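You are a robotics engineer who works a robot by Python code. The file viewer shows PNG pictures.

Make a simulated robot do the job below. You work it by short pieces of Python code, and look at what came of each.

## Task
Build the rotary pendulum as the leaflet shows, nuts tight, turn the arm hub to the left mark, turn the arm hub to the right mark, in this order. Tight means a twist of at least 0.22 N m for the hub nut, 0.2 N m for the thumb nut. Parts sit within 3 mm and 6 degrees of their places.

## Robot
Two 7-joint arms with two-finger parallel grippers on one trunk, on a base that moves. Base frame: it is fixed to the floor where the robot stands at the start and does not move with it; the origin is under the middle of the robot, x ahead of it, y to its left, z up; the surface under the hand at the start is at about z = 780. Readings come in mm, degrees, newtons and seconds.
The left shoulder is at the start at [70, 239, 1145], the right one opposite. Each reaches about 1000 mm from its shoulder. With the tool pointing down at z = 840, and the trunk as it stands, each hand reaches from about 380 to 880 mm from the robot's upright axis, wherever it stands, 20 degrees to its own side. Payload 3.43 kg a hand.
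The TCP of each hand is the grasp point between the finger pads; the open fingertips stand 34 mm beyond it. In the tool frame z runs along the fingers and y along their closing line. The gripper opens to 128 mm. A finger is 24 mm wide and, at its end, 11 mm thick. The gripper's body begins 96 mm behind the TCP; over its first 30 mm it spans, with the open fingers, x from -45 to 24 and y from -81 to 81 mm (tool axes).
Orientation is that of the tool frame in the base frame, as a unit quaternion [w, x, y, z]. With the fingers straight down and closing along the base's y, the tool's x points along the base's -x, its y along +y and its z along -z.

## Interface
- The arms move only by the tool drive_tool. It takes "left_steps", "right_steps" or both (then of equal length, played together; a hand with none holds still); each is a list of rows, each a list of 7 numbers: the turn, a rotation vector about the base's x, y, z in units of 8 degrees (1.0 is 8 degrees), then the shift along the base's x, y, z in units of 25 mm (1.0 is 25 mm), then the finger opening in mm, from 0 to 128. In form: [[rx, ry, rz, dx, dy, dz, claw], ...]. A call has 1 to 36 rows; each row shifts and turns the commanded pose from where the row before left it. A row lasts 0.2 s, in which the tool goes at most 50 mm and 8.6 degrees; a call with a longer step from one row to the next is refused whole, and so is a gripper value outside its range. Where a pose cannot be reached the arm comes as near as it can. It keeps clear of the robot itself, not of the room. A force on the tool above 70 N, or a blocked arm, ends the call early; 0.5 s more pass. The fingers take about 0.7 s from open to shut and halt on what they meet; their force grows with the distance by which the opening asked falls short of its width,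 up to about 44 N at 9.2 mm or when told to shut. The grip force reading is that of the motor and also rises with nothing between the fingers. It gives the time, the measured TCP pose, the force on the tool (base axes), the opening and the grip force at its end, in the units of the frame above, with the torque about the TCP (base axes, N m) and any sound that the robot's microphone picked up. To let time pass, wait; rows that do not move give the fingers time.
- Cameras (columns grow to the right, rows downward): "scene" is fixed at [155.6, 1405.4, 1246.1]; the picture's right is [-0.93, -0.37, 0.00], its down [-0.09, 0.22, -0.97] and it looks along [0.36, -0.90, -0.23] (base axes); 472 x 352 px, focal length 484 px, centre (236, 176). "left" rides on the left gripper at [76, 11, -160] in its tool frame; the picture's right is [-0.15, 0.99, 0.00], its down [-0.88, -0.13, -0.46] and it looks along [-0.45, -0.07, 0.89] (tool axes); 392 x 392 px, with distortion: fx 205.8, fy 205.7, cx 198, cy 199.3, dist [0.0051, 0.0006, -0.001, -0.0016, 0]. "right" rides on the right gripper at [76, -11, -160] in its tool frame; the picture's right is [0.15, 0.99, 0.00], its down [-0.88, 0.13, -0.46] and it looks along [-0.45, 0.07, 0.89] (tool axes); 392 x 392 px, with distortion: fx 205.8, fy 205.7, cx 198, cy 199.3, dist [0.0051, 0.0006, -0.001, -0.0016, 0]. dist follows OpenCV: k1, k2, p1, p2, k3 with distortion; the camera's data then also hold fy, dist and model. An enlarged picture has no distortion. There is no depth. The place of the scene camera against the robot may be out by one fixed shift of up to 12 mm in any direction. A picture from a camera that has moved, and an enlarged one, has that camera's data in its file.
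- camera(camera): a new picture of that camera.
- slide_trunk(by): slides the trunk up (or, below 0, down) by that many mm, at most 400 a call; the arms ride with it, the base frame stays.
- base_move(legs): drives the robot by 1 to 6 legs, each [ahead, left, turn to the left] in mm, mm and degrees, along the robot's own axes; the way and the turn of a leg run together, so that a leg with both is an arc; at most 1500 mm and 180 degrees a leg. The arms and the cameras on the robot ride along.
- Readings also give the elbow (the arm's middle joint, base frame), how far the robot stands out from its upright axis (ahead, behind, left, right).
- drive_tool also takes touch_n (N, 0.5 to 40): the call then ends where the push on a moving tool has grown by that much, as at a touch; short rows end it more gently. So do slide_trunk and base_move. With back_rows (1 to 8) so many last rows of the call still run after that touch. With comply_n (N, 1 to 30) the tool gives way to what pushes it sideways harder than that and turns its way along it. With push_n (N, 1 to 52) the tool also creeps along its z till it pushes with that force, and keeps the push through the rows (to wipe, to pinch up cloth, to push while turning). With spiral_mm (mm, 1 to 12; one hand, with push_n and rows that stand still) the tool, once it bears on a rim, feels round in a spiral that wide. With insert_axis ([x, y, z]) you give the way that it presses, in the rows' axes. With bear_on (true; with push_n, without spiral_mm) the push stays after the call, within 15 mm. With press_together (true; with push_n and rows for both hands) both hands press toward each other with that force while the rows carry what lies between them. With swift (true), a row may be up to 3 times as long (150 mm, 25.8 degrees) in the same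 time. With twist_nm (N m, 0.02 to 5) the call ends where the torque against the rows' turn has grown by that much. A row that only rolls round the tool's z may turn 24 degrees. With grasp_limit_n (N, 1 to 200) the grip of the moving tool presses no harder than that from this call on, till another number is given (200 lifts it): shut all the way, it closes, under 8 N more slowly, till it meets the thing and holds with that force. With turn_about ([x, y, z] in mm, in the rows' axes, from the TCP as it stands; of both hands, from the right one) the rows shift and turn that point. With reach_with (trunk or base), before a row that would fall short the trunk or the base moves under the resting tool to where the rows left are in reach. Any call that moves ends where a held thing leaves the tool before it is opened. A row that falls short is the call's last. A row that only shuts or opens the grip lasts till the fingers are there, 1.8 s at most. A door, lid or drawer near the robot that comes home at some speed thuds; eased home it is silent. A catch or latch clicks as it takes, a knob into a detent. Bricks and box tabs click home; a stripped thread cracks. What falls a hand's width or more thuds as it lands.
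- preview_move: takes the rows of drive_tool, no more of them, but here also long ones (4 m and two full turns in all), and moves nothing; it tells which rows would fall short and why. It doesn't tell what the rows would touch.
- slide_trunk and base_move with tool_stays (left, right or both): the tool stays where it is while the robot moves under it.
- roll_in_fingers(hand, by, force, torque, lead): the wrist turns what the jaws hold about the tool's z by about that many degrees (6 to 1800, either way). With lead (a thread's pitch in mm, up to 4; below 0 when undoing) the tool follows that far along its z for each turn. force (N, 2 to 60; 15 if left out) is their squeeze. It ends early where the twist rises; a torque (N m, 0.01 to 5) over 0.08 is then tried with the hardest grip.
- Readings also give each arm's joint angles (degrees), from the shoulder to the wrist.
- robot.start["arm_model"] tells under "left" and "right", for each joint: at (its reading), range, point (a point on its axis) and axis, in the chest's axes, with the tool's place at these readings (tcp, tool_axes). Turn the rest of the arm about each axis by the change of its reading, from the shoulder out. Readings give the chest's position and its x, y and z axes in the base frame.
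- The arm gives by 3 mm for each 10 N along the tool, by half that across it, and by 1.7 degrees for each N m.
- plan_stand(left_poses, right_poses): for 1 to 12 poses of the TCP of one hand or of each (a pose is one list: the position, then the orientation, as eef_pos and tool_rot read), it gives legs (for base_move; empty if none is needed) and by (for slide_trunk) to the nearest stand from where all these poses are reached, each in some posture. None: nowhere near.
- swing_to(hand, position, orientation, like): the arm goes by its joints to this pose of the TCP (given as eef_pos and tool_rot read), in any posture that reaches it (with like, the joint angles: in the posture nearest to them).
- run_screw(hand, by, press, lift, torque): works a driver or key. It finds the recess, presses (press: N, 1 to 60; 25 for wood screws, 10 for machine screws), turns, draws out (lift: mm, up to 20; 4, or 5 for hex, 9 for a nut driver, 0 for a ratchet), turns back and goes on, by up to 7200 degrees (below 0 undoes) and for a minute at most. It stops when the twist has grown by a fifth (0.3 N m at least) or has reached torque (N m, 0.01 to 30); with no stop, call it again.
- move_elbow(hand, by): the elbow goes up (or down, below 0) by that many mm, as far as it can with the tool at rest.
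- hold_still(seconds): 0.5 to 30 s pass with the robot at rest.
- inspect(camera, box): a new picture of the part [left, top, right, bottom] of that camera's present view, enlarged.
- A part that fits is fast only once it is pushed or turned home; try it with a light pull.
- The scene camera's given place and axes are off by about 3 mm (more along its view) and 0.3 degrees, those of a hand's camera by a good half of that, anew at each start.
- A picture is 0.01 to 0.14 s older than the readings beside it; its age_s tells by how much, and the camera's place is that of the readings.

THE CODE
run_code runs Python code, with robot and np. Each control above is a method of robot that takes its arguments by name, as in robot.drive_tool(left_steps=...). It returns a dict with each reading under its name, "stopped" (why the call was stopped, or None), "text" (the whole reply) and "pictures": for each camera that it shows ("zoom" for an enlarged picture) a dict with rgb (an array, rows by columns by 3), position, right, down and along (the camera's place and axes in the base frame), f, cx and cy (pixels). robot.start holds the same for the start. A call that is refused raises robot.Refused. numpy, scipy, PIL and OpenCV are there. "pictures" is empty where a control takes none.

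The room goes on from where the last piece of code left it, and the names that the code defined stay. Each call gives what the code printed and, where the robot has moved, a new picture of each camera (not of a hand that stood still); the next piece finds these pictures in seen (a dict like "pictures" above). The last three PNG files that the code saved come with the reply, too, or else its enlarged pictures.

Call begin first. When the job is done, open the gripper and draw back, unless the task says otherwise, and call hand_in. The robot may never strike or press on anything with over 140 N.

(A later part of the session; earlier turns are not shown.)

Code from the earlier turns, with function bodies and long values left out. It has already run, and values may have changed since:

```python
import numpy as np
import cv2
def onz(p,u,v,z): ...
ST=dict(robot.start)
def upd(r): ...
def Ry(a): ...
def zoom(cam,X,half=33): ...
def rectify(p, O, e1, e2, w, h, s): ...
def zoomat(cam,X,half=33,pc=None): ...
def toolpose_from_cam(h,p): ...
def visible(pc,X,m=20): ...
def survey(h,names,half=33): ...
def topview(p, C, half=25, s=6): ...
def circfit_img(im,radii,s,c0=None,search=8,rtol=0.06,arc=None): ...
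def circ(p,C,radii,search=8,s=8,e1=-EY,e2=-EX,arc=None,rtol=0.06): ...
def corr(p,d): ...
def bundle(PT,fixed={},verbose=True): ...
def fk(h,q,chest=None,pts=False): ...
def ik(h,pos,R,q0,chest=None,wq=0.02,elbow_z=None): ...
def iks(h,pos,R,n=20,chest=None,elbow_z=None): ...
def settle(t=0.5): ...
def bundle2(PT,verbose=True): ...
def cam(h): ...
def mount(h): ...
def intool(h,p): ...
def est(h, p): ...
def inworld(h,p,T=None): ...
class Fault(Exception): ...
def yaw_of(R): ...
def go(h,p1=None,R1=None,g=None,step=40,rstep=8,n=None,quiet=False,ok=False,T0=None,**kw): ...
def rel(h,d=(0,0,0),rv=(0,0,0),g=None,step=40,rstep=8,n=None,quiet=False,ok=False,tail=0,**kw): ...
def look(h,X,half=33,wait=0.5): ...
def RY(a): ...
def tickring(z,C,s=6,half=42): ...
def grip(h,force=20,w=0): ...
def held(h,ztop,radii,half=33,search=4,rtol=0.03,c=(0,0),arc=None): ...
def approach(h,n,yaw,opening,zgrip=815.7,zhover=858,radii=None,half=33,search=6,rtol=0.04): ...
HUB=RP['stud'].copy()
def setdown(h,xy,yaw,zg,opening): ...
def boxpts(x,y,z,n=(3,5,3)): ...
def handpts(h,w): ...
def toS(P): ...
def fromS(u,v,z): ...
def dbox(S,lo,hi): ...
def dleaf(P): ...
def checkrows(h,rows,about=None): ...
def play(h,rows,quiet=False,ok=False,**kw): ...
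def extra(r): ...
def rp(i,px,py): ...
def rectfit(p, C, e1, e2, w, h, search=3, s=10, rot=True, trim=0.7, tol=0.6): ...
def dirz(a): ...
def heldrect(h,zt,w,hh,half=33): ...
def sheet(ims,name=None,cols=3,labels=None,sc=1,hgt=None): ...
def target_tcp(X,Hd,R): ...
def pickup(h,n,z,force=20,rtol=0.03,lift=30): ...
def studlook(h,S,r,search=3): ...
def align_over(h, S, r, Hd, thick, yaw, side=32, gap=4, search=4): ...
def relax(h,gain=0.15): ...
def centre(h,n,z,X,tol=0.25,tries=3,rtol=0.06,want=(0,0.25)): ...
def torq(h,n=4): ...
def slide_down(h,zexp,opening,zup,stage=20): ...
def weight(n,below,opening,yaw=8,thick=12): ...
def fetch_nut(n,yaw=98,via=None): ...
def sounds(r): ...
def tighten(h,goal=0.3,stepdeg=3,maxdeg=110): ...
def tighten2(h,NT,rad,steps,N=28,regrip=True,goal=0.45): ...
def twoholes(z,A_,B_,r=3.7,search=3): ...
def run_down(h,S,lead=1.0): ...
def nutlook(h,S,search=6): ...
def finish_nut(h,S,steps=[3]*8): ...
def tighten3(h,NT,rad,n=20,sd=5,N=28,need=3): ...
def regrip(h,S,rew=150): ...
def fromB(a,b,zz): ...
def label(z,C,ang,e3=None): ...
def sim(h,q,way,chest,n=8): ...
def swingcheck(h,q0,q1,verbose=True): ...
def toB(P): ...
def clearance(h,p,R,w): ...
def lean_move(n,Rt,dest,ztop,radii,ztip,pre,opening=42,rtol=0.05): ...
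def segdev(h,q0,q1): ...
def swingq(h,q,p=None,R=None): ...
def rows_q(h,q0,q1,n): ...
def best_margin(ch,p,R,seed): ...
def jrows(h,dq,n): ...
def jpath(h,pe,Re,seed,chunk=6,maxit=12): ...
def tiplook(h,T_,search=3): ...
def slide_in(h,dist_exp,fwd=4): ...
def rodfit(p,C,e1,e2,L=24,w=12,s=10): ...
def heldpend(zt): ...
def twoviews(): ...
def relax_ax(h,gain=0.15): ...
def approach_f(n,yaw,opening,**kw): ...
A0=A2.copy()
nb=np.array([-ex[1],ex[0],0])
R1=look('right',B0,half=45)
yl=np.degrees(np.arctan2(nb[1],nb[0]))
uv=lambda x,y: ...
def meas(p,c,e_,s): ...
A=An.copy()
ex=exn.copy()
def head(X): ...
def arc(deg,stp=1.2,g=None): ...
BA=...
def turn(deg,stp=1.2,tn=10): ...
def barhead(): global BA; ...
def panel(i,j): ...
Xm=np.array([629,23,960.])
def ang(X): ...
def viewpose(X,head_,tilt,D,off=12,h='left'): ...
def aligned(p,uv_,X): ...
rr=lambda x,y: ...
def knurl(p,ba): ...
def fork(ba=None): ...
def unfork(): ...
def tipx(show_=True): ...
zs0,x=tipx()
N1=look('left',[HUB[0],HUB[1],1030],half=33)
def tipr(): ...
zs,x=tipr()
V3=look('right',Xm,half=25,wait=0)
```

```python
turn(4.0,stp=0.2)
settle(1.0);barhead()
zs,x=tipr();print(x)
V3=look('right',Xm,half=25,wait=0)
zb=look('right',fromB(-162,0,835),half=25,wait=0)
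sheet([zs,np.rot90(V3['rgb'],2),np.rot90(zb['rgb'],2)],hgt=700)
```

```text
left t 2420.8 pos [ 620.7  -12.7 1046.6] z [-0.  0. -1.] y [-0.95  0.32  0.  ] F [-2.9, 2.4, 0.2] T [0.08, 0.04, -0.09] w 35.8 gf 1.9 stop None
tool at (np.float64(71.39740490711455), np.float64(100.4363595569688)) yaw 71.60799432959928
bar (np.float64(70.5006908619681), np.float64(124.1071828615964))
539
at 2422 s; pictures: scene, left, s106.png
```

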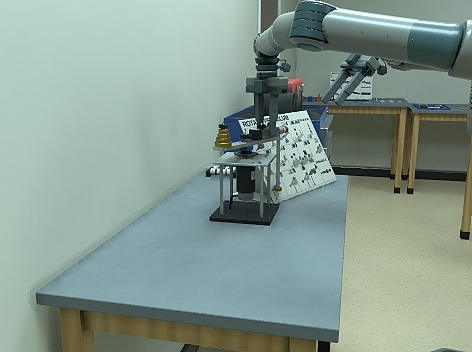

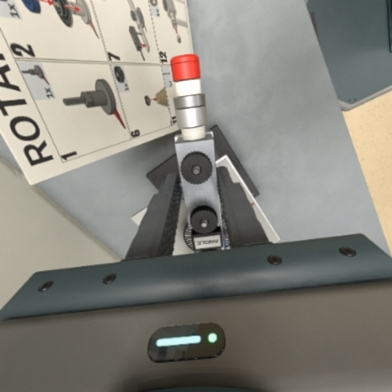

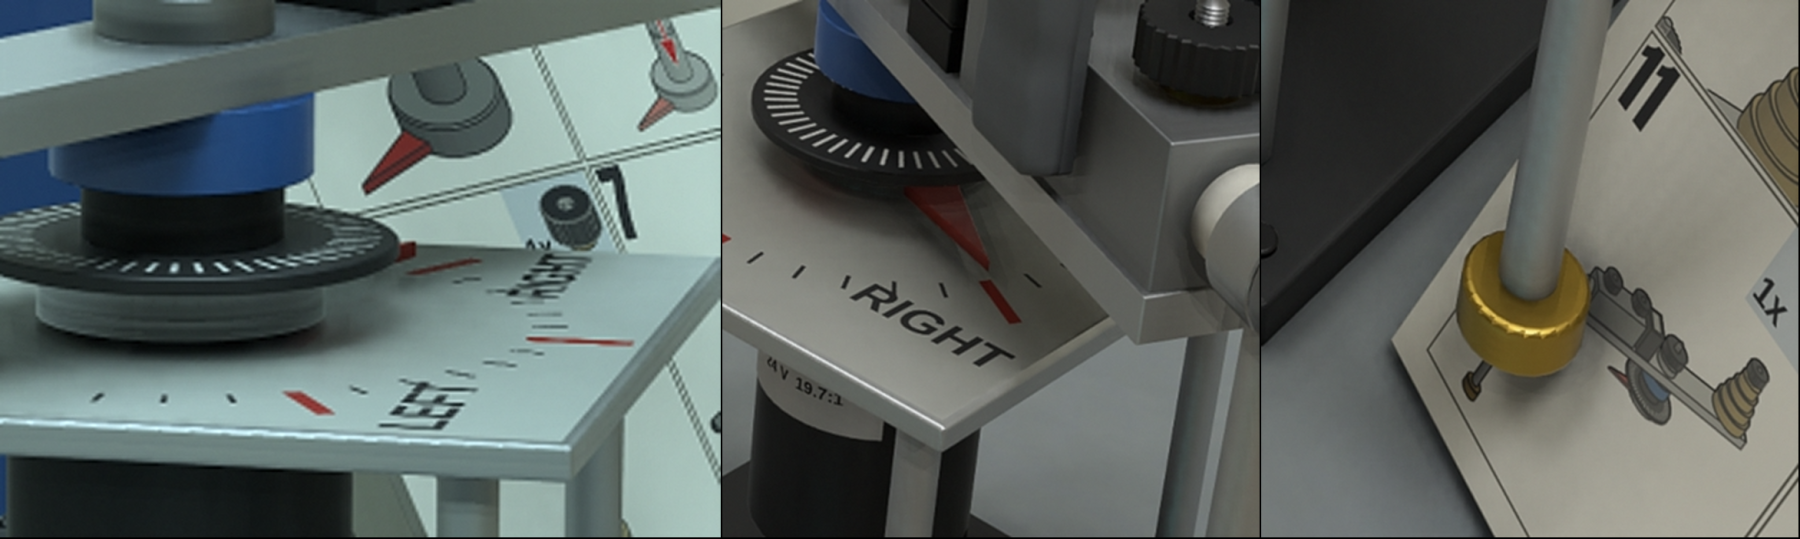

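```python
turn(-4.0,stp=0.25)
settle(0.5);barhead();print(tipr()[1])
d=68.0-BA;print(d)
if d<-0.3: turn(d,stp=0.25)
settle(0.5);barhead();zs,x=tipr();print(x)
V3=look('right',Xm,half=25,wait=0)
sheet([zs,np.rot90(V3['rgb'],2)],hgt=700)
```

```text
left t 2425.7 pos [ 616.   -12.9 1046.9] z [ 0.  0. -1.] y [-0.93  0.38  0.  ] F [3.8, -1.4, -0.8] T [-0.06, -0.08, 0.07] w 35.8 gf 1.7 stop None
tool at (np.float64(68.93561831661715), np.float64(102.21956017851495)) yaw 67.98407942428851
bar (np.float64(68.74384890569281), np.float64(125.35150988541677))
539
-0.7438489056928148
left t 2427.9 pos [ 613.6  -12.4 1047.1] z [-0. -0. -1.] y [-0.92  0.39  0.  ] F [2.8, -0.2, -0.4] T [-0.04, -0.1, 0.04] w 35.9 gf 2.0 stop None
tool at (np.float64(67.58502480422077), np.float64(102.64408778464757)) yaw 66.99885288358101
bar (np.float64(68.20717640974861), np.float64(125.48473030794428))
538
at 2429 s; pictures: scene, left, s107.png
```

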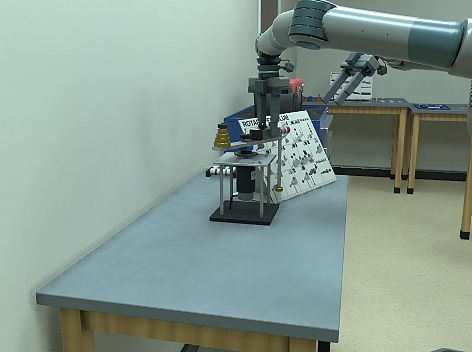

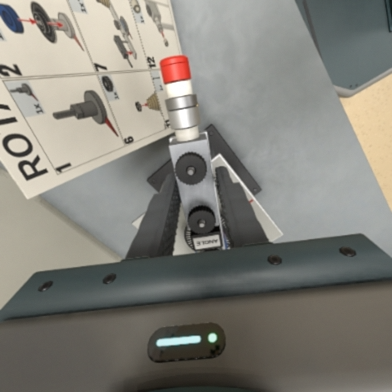

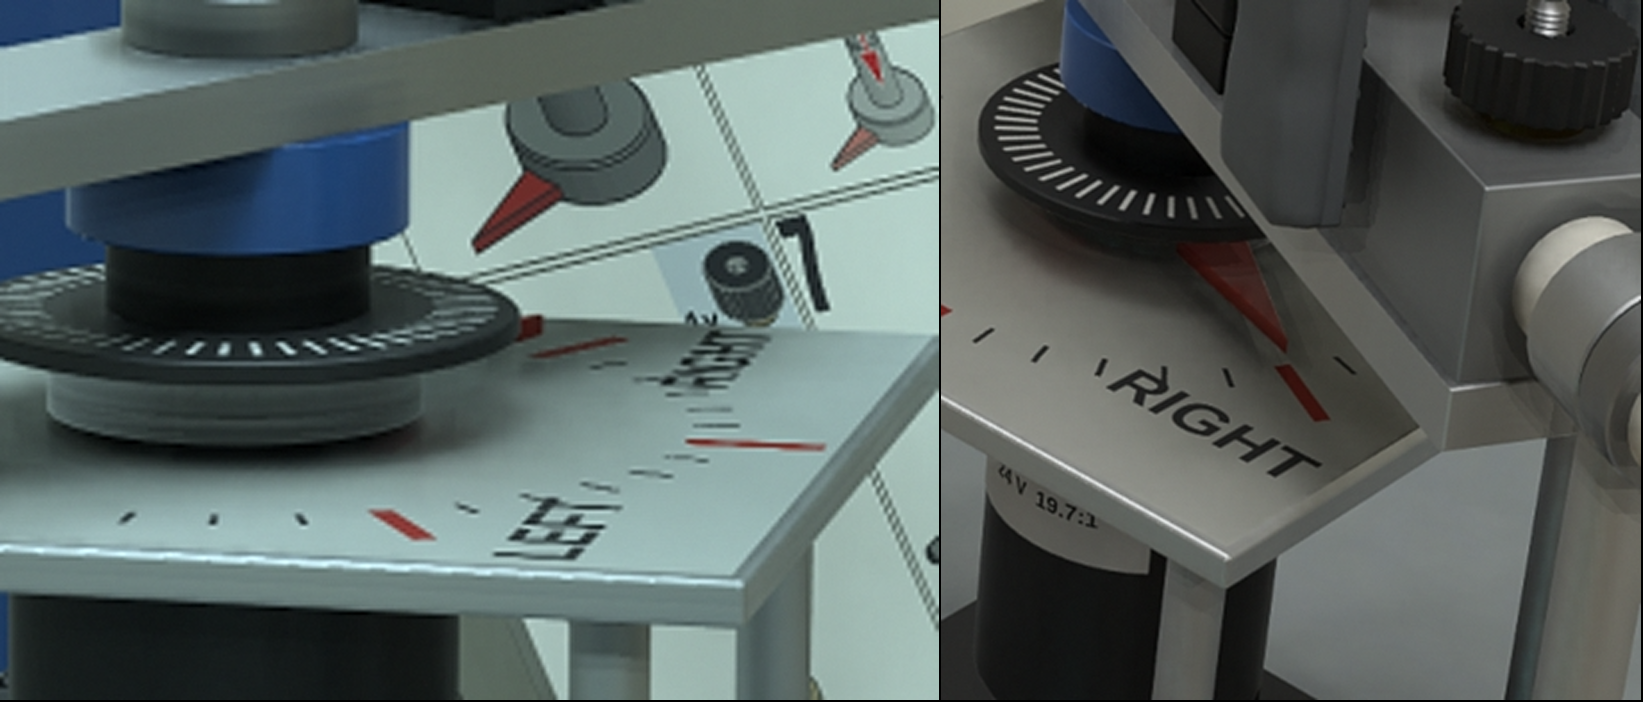

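```python
z=unfork()
r=go('left',fromB(-100,0,1150),RY(360+BA),g=70,step=20)
Za=look('left',fromB(-175,0,1025),half=33)
Zb=look('left',fromB(-90,0,1040),half=40,wait=0)
r=go('left',fromB(30,0,1150),RY(360+BA),step=20,ok=True)
N2=look('left',[HUB[0],HUB[1],1030],half=33)
print(knurl(N2,BA)[1][28])
Zw=look('left',fromB(100,0,1050),half=33,wait=0)
zs,x=tipr();print(x)
sheet([Za,Zb,N2,Zw],cols=2,sc=1.8)
```

```text
left t 2434.4 pos [ 615.9  -10.1 1111.5] z [ 0.01 -0.   -1.  ] y [-0.93  0.37 -0.01] F [-0.4, 0.5, 0.0] T [-0.01, -0.01, 0.02] w 55.7 gf 0.1 stop None
bar (np.float64(68.46428729894106), np.float64(125.24726077414556))
left t 2435.9 pos [ 616.4  -11.3 1149. ] z [-0.01 -0.   -1.  ] y [-0.93  0.36  0.  ] F [-0.5, 0.5, 0.1] T [-0.03, 0.02, 0.04] w 69.7 gf 0.1 stop None
left t 2438.4 pos [ 662.8  110.1 1150.4] z [ 0.  0. -1.] y [-0.93  0.37 -0.  ] F [-0.2, -0.5, -0.2] T [0.02, -0.02, -0.02] w 69.7 gf 0.0 stop None
(np.float64(0.176), np.float64(4.37))
539
at 2439 s; pictures: scene, left, s108.png
```

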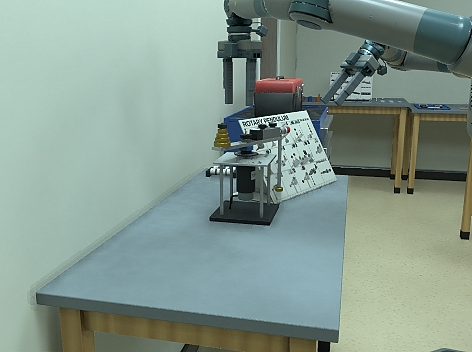

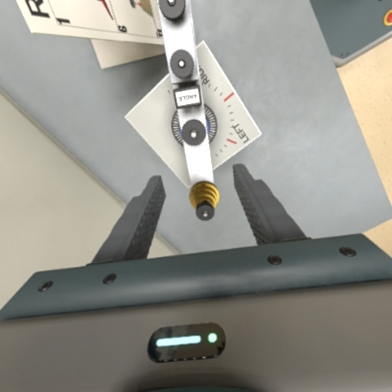

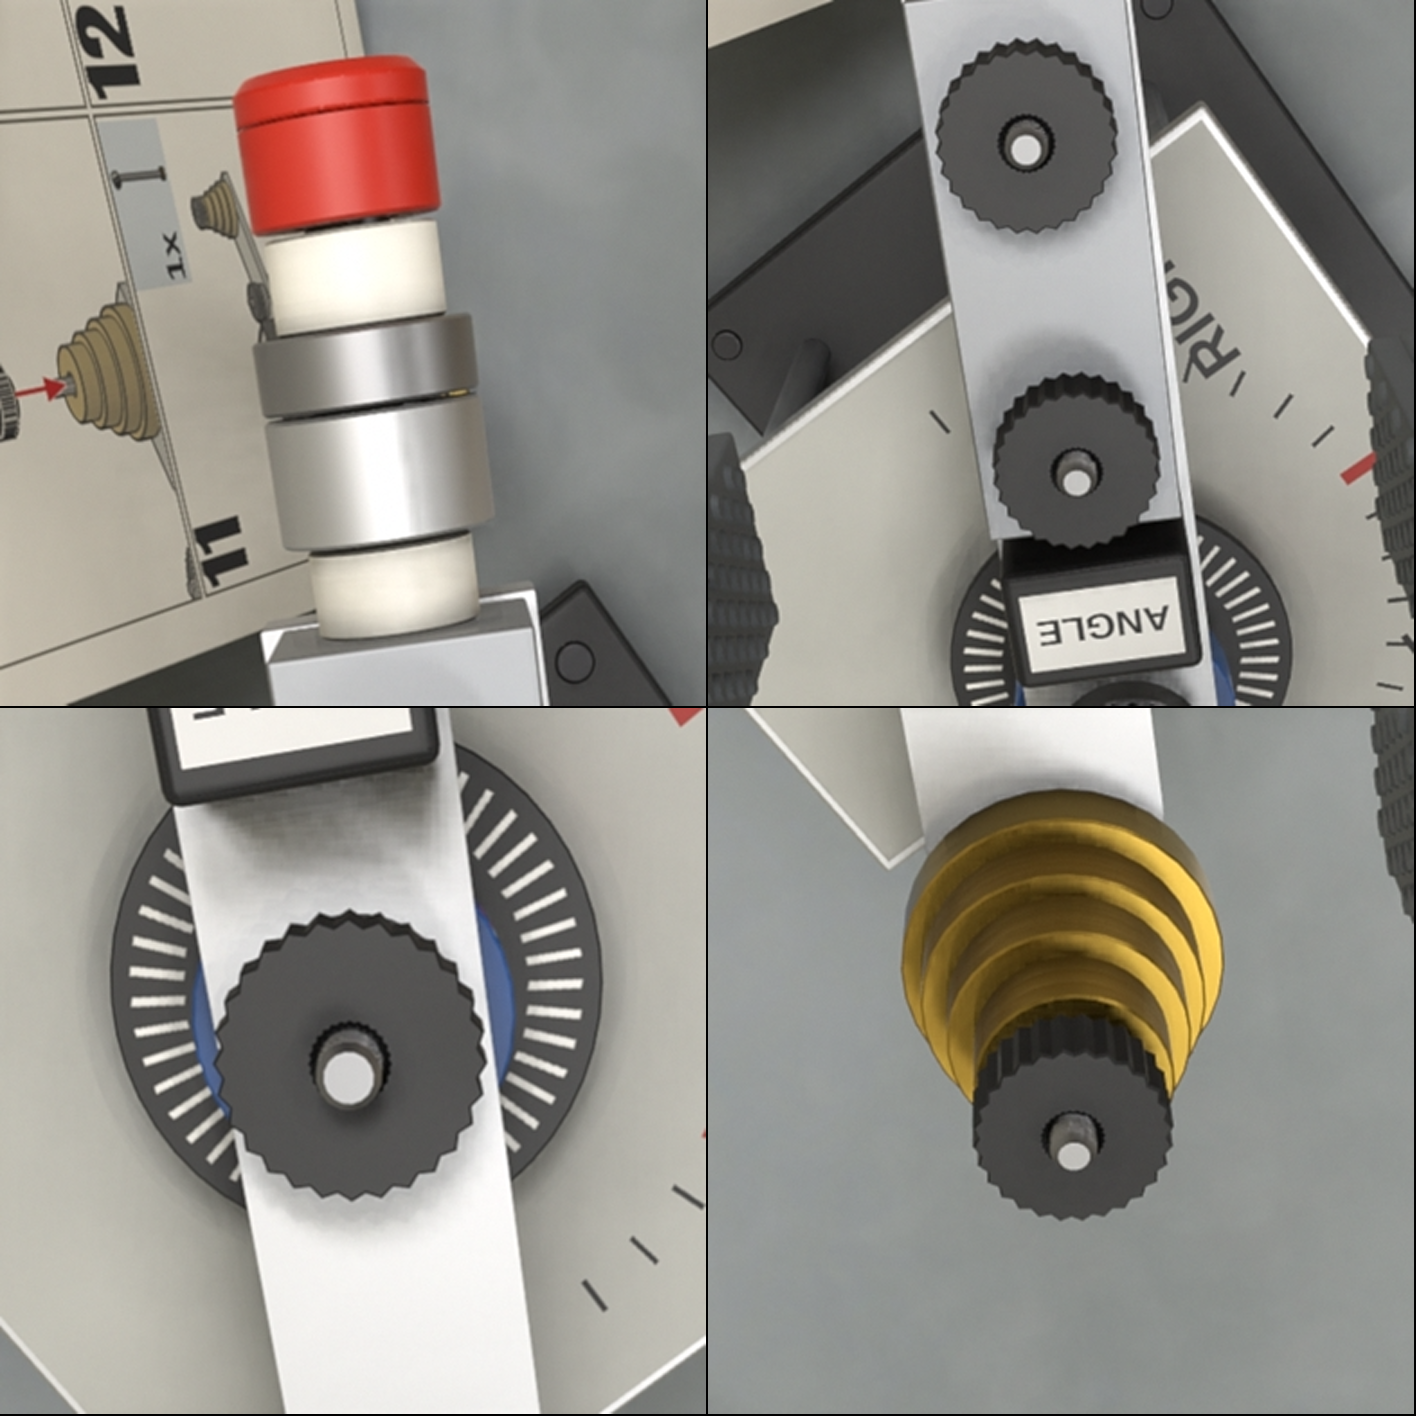

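```python
r=go('left',[560,200,1190],RY(360+20),g=80,step=25)
r=go('left',[400,330,1180],RY(360),g=80,step=25)
r=go('right',[430,-300,1150],RY(yl),g=80,step=20,rstep=5)
r=upd(robot.hold_still(seconds=10))
G1=look('right',A,half=33,wait=0)
G2=look('right',A+ex*417,half=33,wait=0)
r=go('right',[330,-420,1180],RY(yl),g=80,step=25)
r=upd(robot.hold_still(seconds=5))
zs,x=tipr();print(x)
zA=zoomat('scene',np.array([630,30,935.]),half=55)
zb1=zoomat('scene',fromB(-162,0,850),half=18)
r=upd(robot.hold_still(seconds=0.6))
zb2=zoomat('scene',fromB(-162,0,850),half=18)
sheet([G1,G2],sc=2)
sheet([zA,zs,zb1,zb2],cols=2,sc=1.8)
print(r['text'])
```

```text
left t 2441.7 pos [ 557.4  200.8 1189.6] z [-0. -0. -1.] y [-0.34  0.94  0.  ] F [0.0, -0.1, -0.3] T [-0.02, 0.0, 0.01] w 79.7 gf 0.1 stop None
left t 2444.8 pos [ 400.1  331.2 1181.2] z [ 0.   -0.01 -1.  ] y [-0.    1.   -0.01] F [-0.5, -0.1, -0.4] T [-0.01, 0.01, 0.01] w 79.7 gf 0.0 stop None
right t 2448.1 pos [ 430.  -300.4 1148.6] z [-0.  0. -1.] y [ 0.23  0.97 -0.  ] F [0.6, 0.2, 0.1] T [0.04, -0.05, -0.02] w 79.3 gf 0.0 stop None
right t 2460.1 pos [ 329.7 -421.2 1180.1] z [ 0.  0. -1.] y [0.24 0.97 0.  ] F [-0.1, 0.5, -0.1] T [-0.05, 0.03, 0.03] w 79.3 gf 0.0 stop None
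540
time: 2465.7
left_eef_pos: [401.0, 330.3, 1180.8]
left_tool_rot: [0.001, -0.002, 1.0, -0.003]
left_wrist_force: [0.3, 0.0, -0.3]
left_mean force: [0.08, -0.45, 0.05]
left_torque: [-0.04, 0.0, -0.01]
left_gripper_width: 79.7
left_finger_force: 0.0
left_joint angles: [116.5, 61.1, -93.9, 119.2, 110.7, -100.1, 59.6]
left_elbow: [202.9, 601.2, 1348.1]
right_eef_pos: [329.9, -421.0, 1180.0]
right_tool_rot: [0.001, 0.123, 0.992, 0.0]
right_wrist_force: [-0.1, -0.8, -0.9]
right_mean force: [0.28, -0.23, -0.41]
right_torque: [0.0, -0.04, -0.02]
right_gripper_width: 79.3
right_finger_force: 0.0
right_joint angles: [105.9, 76.9, -76.3, 125.6, -69.3, 111.0, -112.8]
right_elbow: [116.5, -650.7, 1286.5]
trunk travel left (down, up): [-723.0, 217.0]
robot x, y, heading: [-74.9, -0.5, 0.0]
stands out: [532.0, 299.0, 672.0, 726.0]
chest position: [-73.2, -0.0, 1243.3]
chest axes: [[1.0, 0.0019, -0.0029], [-0.0019, 1.0, 0.0003], [0.0029, -0.0003, 1.0]]
stops so far: 1, the hardest at 87 N
at 2466 s; pictures: scene, right, left, s109.png, s110.png
```

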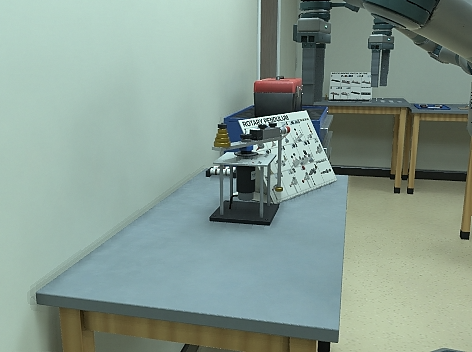

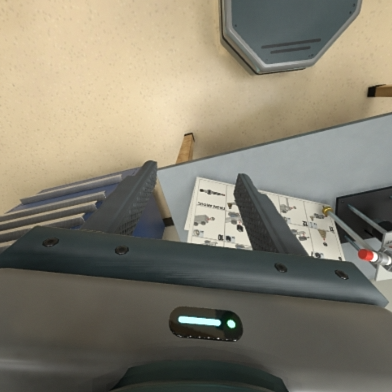

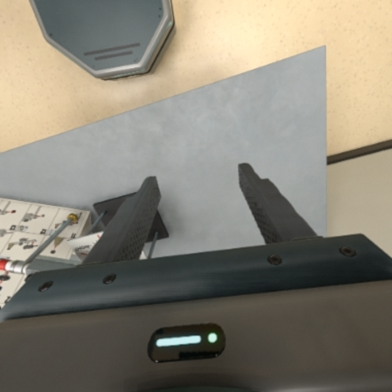

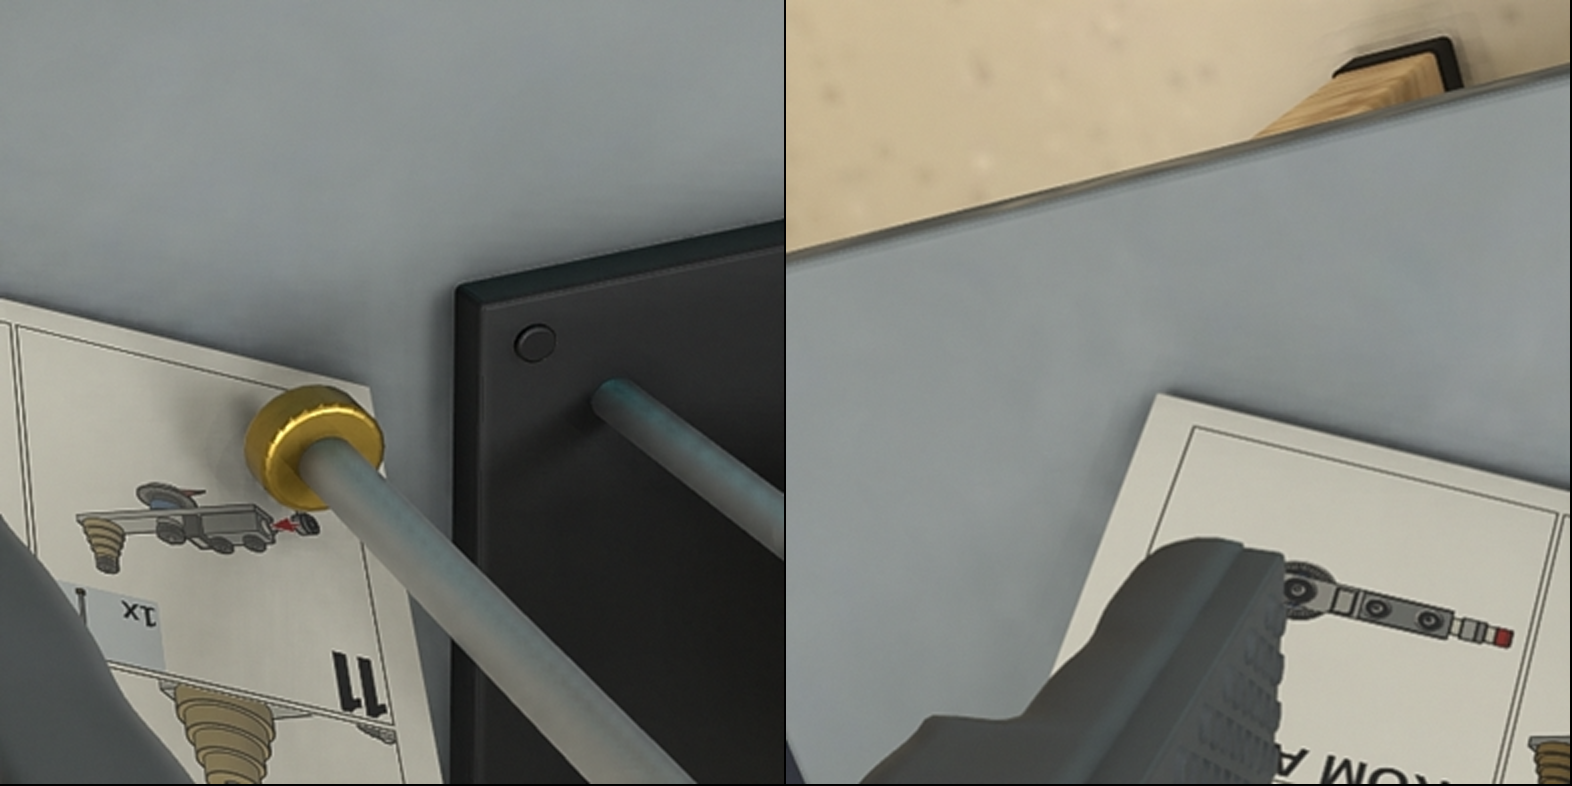

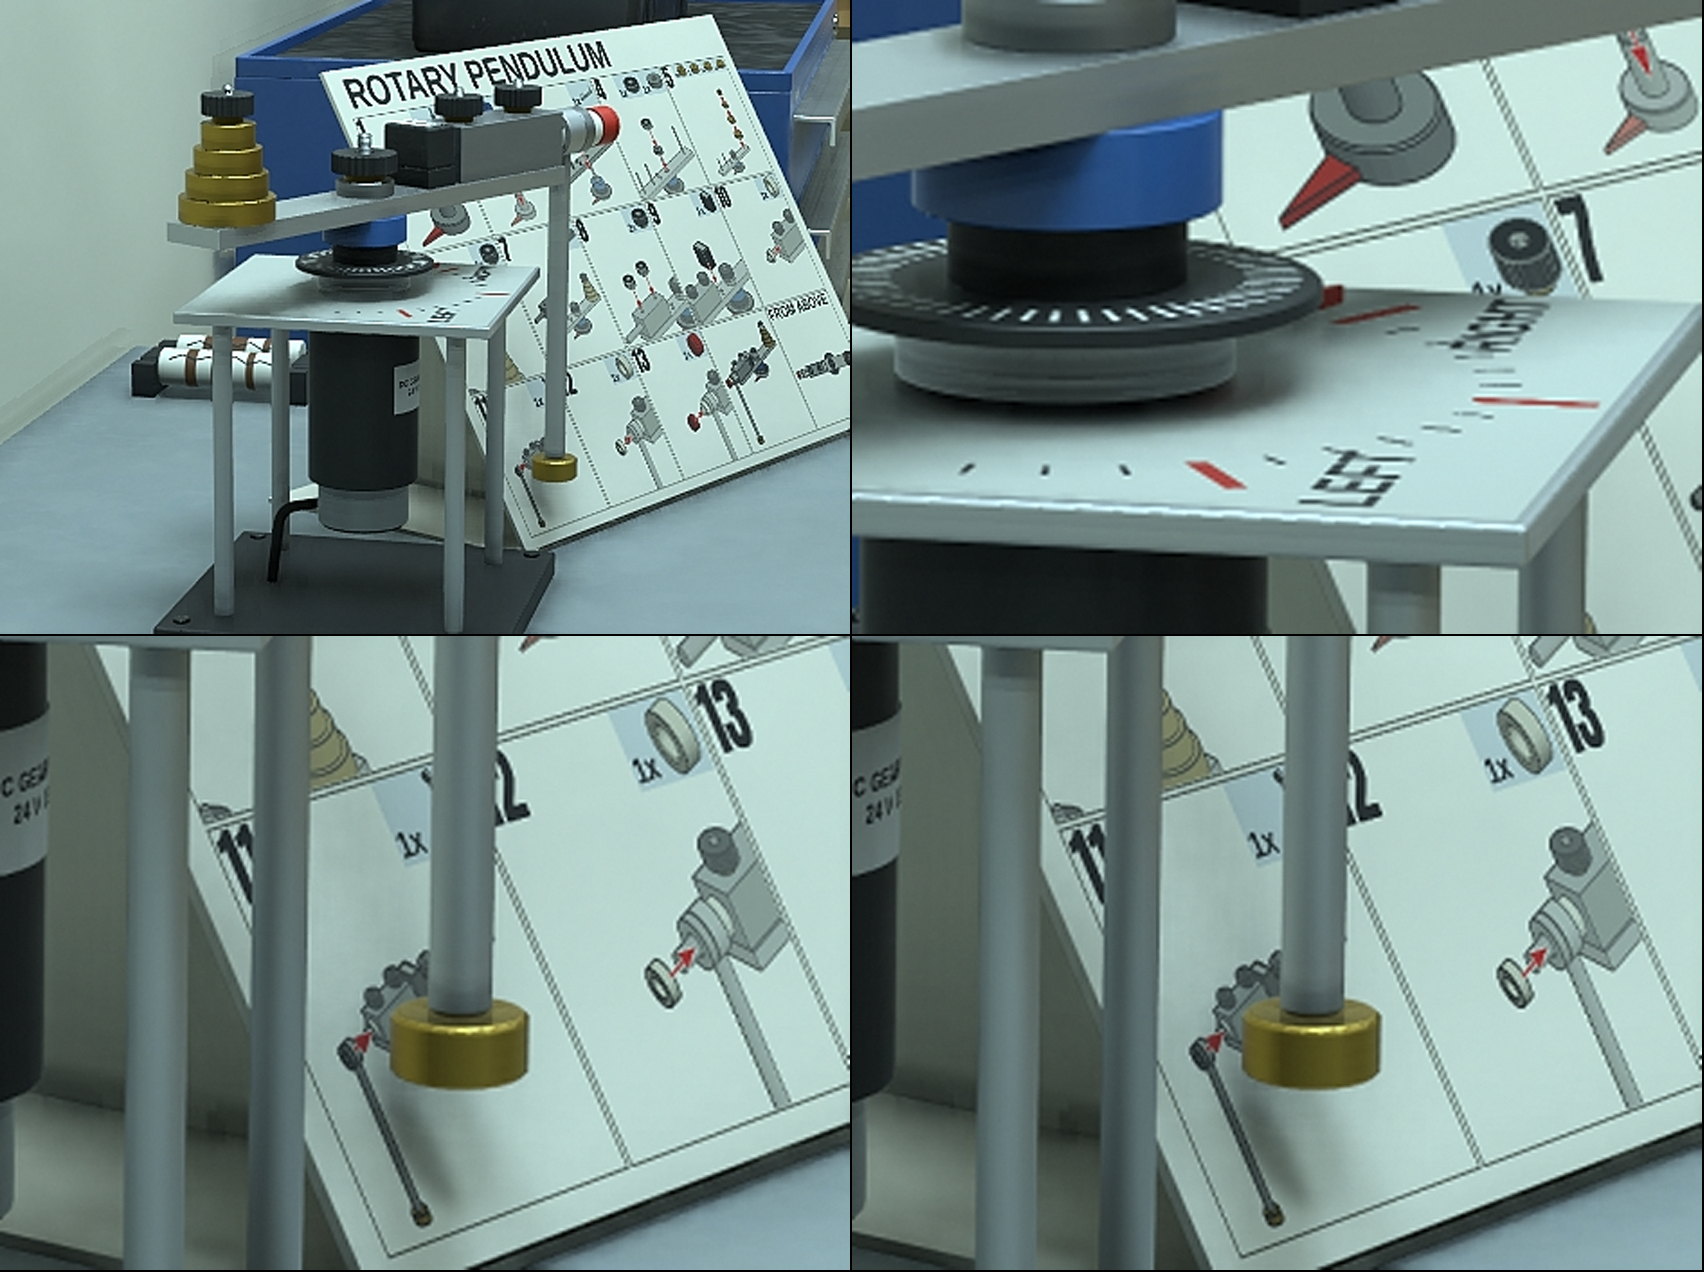

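```python
An2,exn2,nbn2=meas(G1,(369/2,387/2),(0,299/2),(535/2,343/2))
Bn=onz(G2,(1158-786)/2,394/2,785.7);Bo=onz(R1,363/2,393/2,785.7);print('far corner moved',Bn-Bo)
print('middle moved',np.linalg.norm((An2+exn2*209+nbn2*85)-(A0+np.array([nb[1],-nb[0],0])*209+nb*85)),'rear foot corner moved',np.linalg.norm((An2+nbn2*192)-(A0+nb*192)))
xs=[]
for k in range(3):
    r=upd(robot.hold_still(seconds=10));zs,x=tipr();xs.append(x)
print(xs);sounds(r)
sheet([zs],hgt=600)
```

```text
off [2.79 3.04 0.  ] A [598.5  -36.56 785.7 ] moved 38.68436010077139 turn -4.6331341782470545
68.1 gap 6.9052861383979405
70 gap 1.5392907041767288
far corner moved [6.82 2.94 0.  ]
middle moved 21.706117935686873 rear foot corner moved 40.05638255533271
[np.int64(540), np.int64(540), np.int64(540)]
at 2496 s; pictures: scene, s111.png
```

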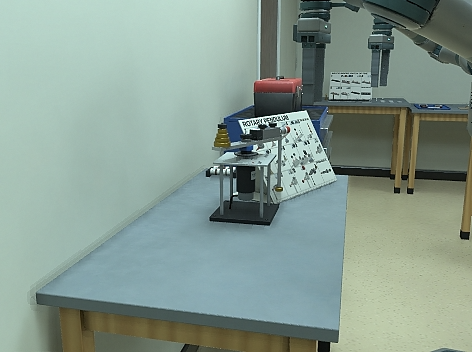

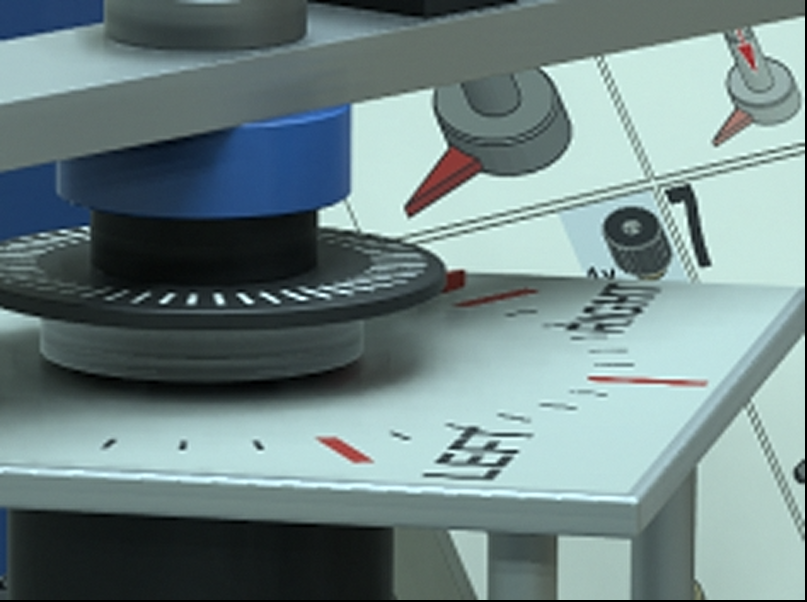

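Request:
hand_in()

```text
Handed in.
```

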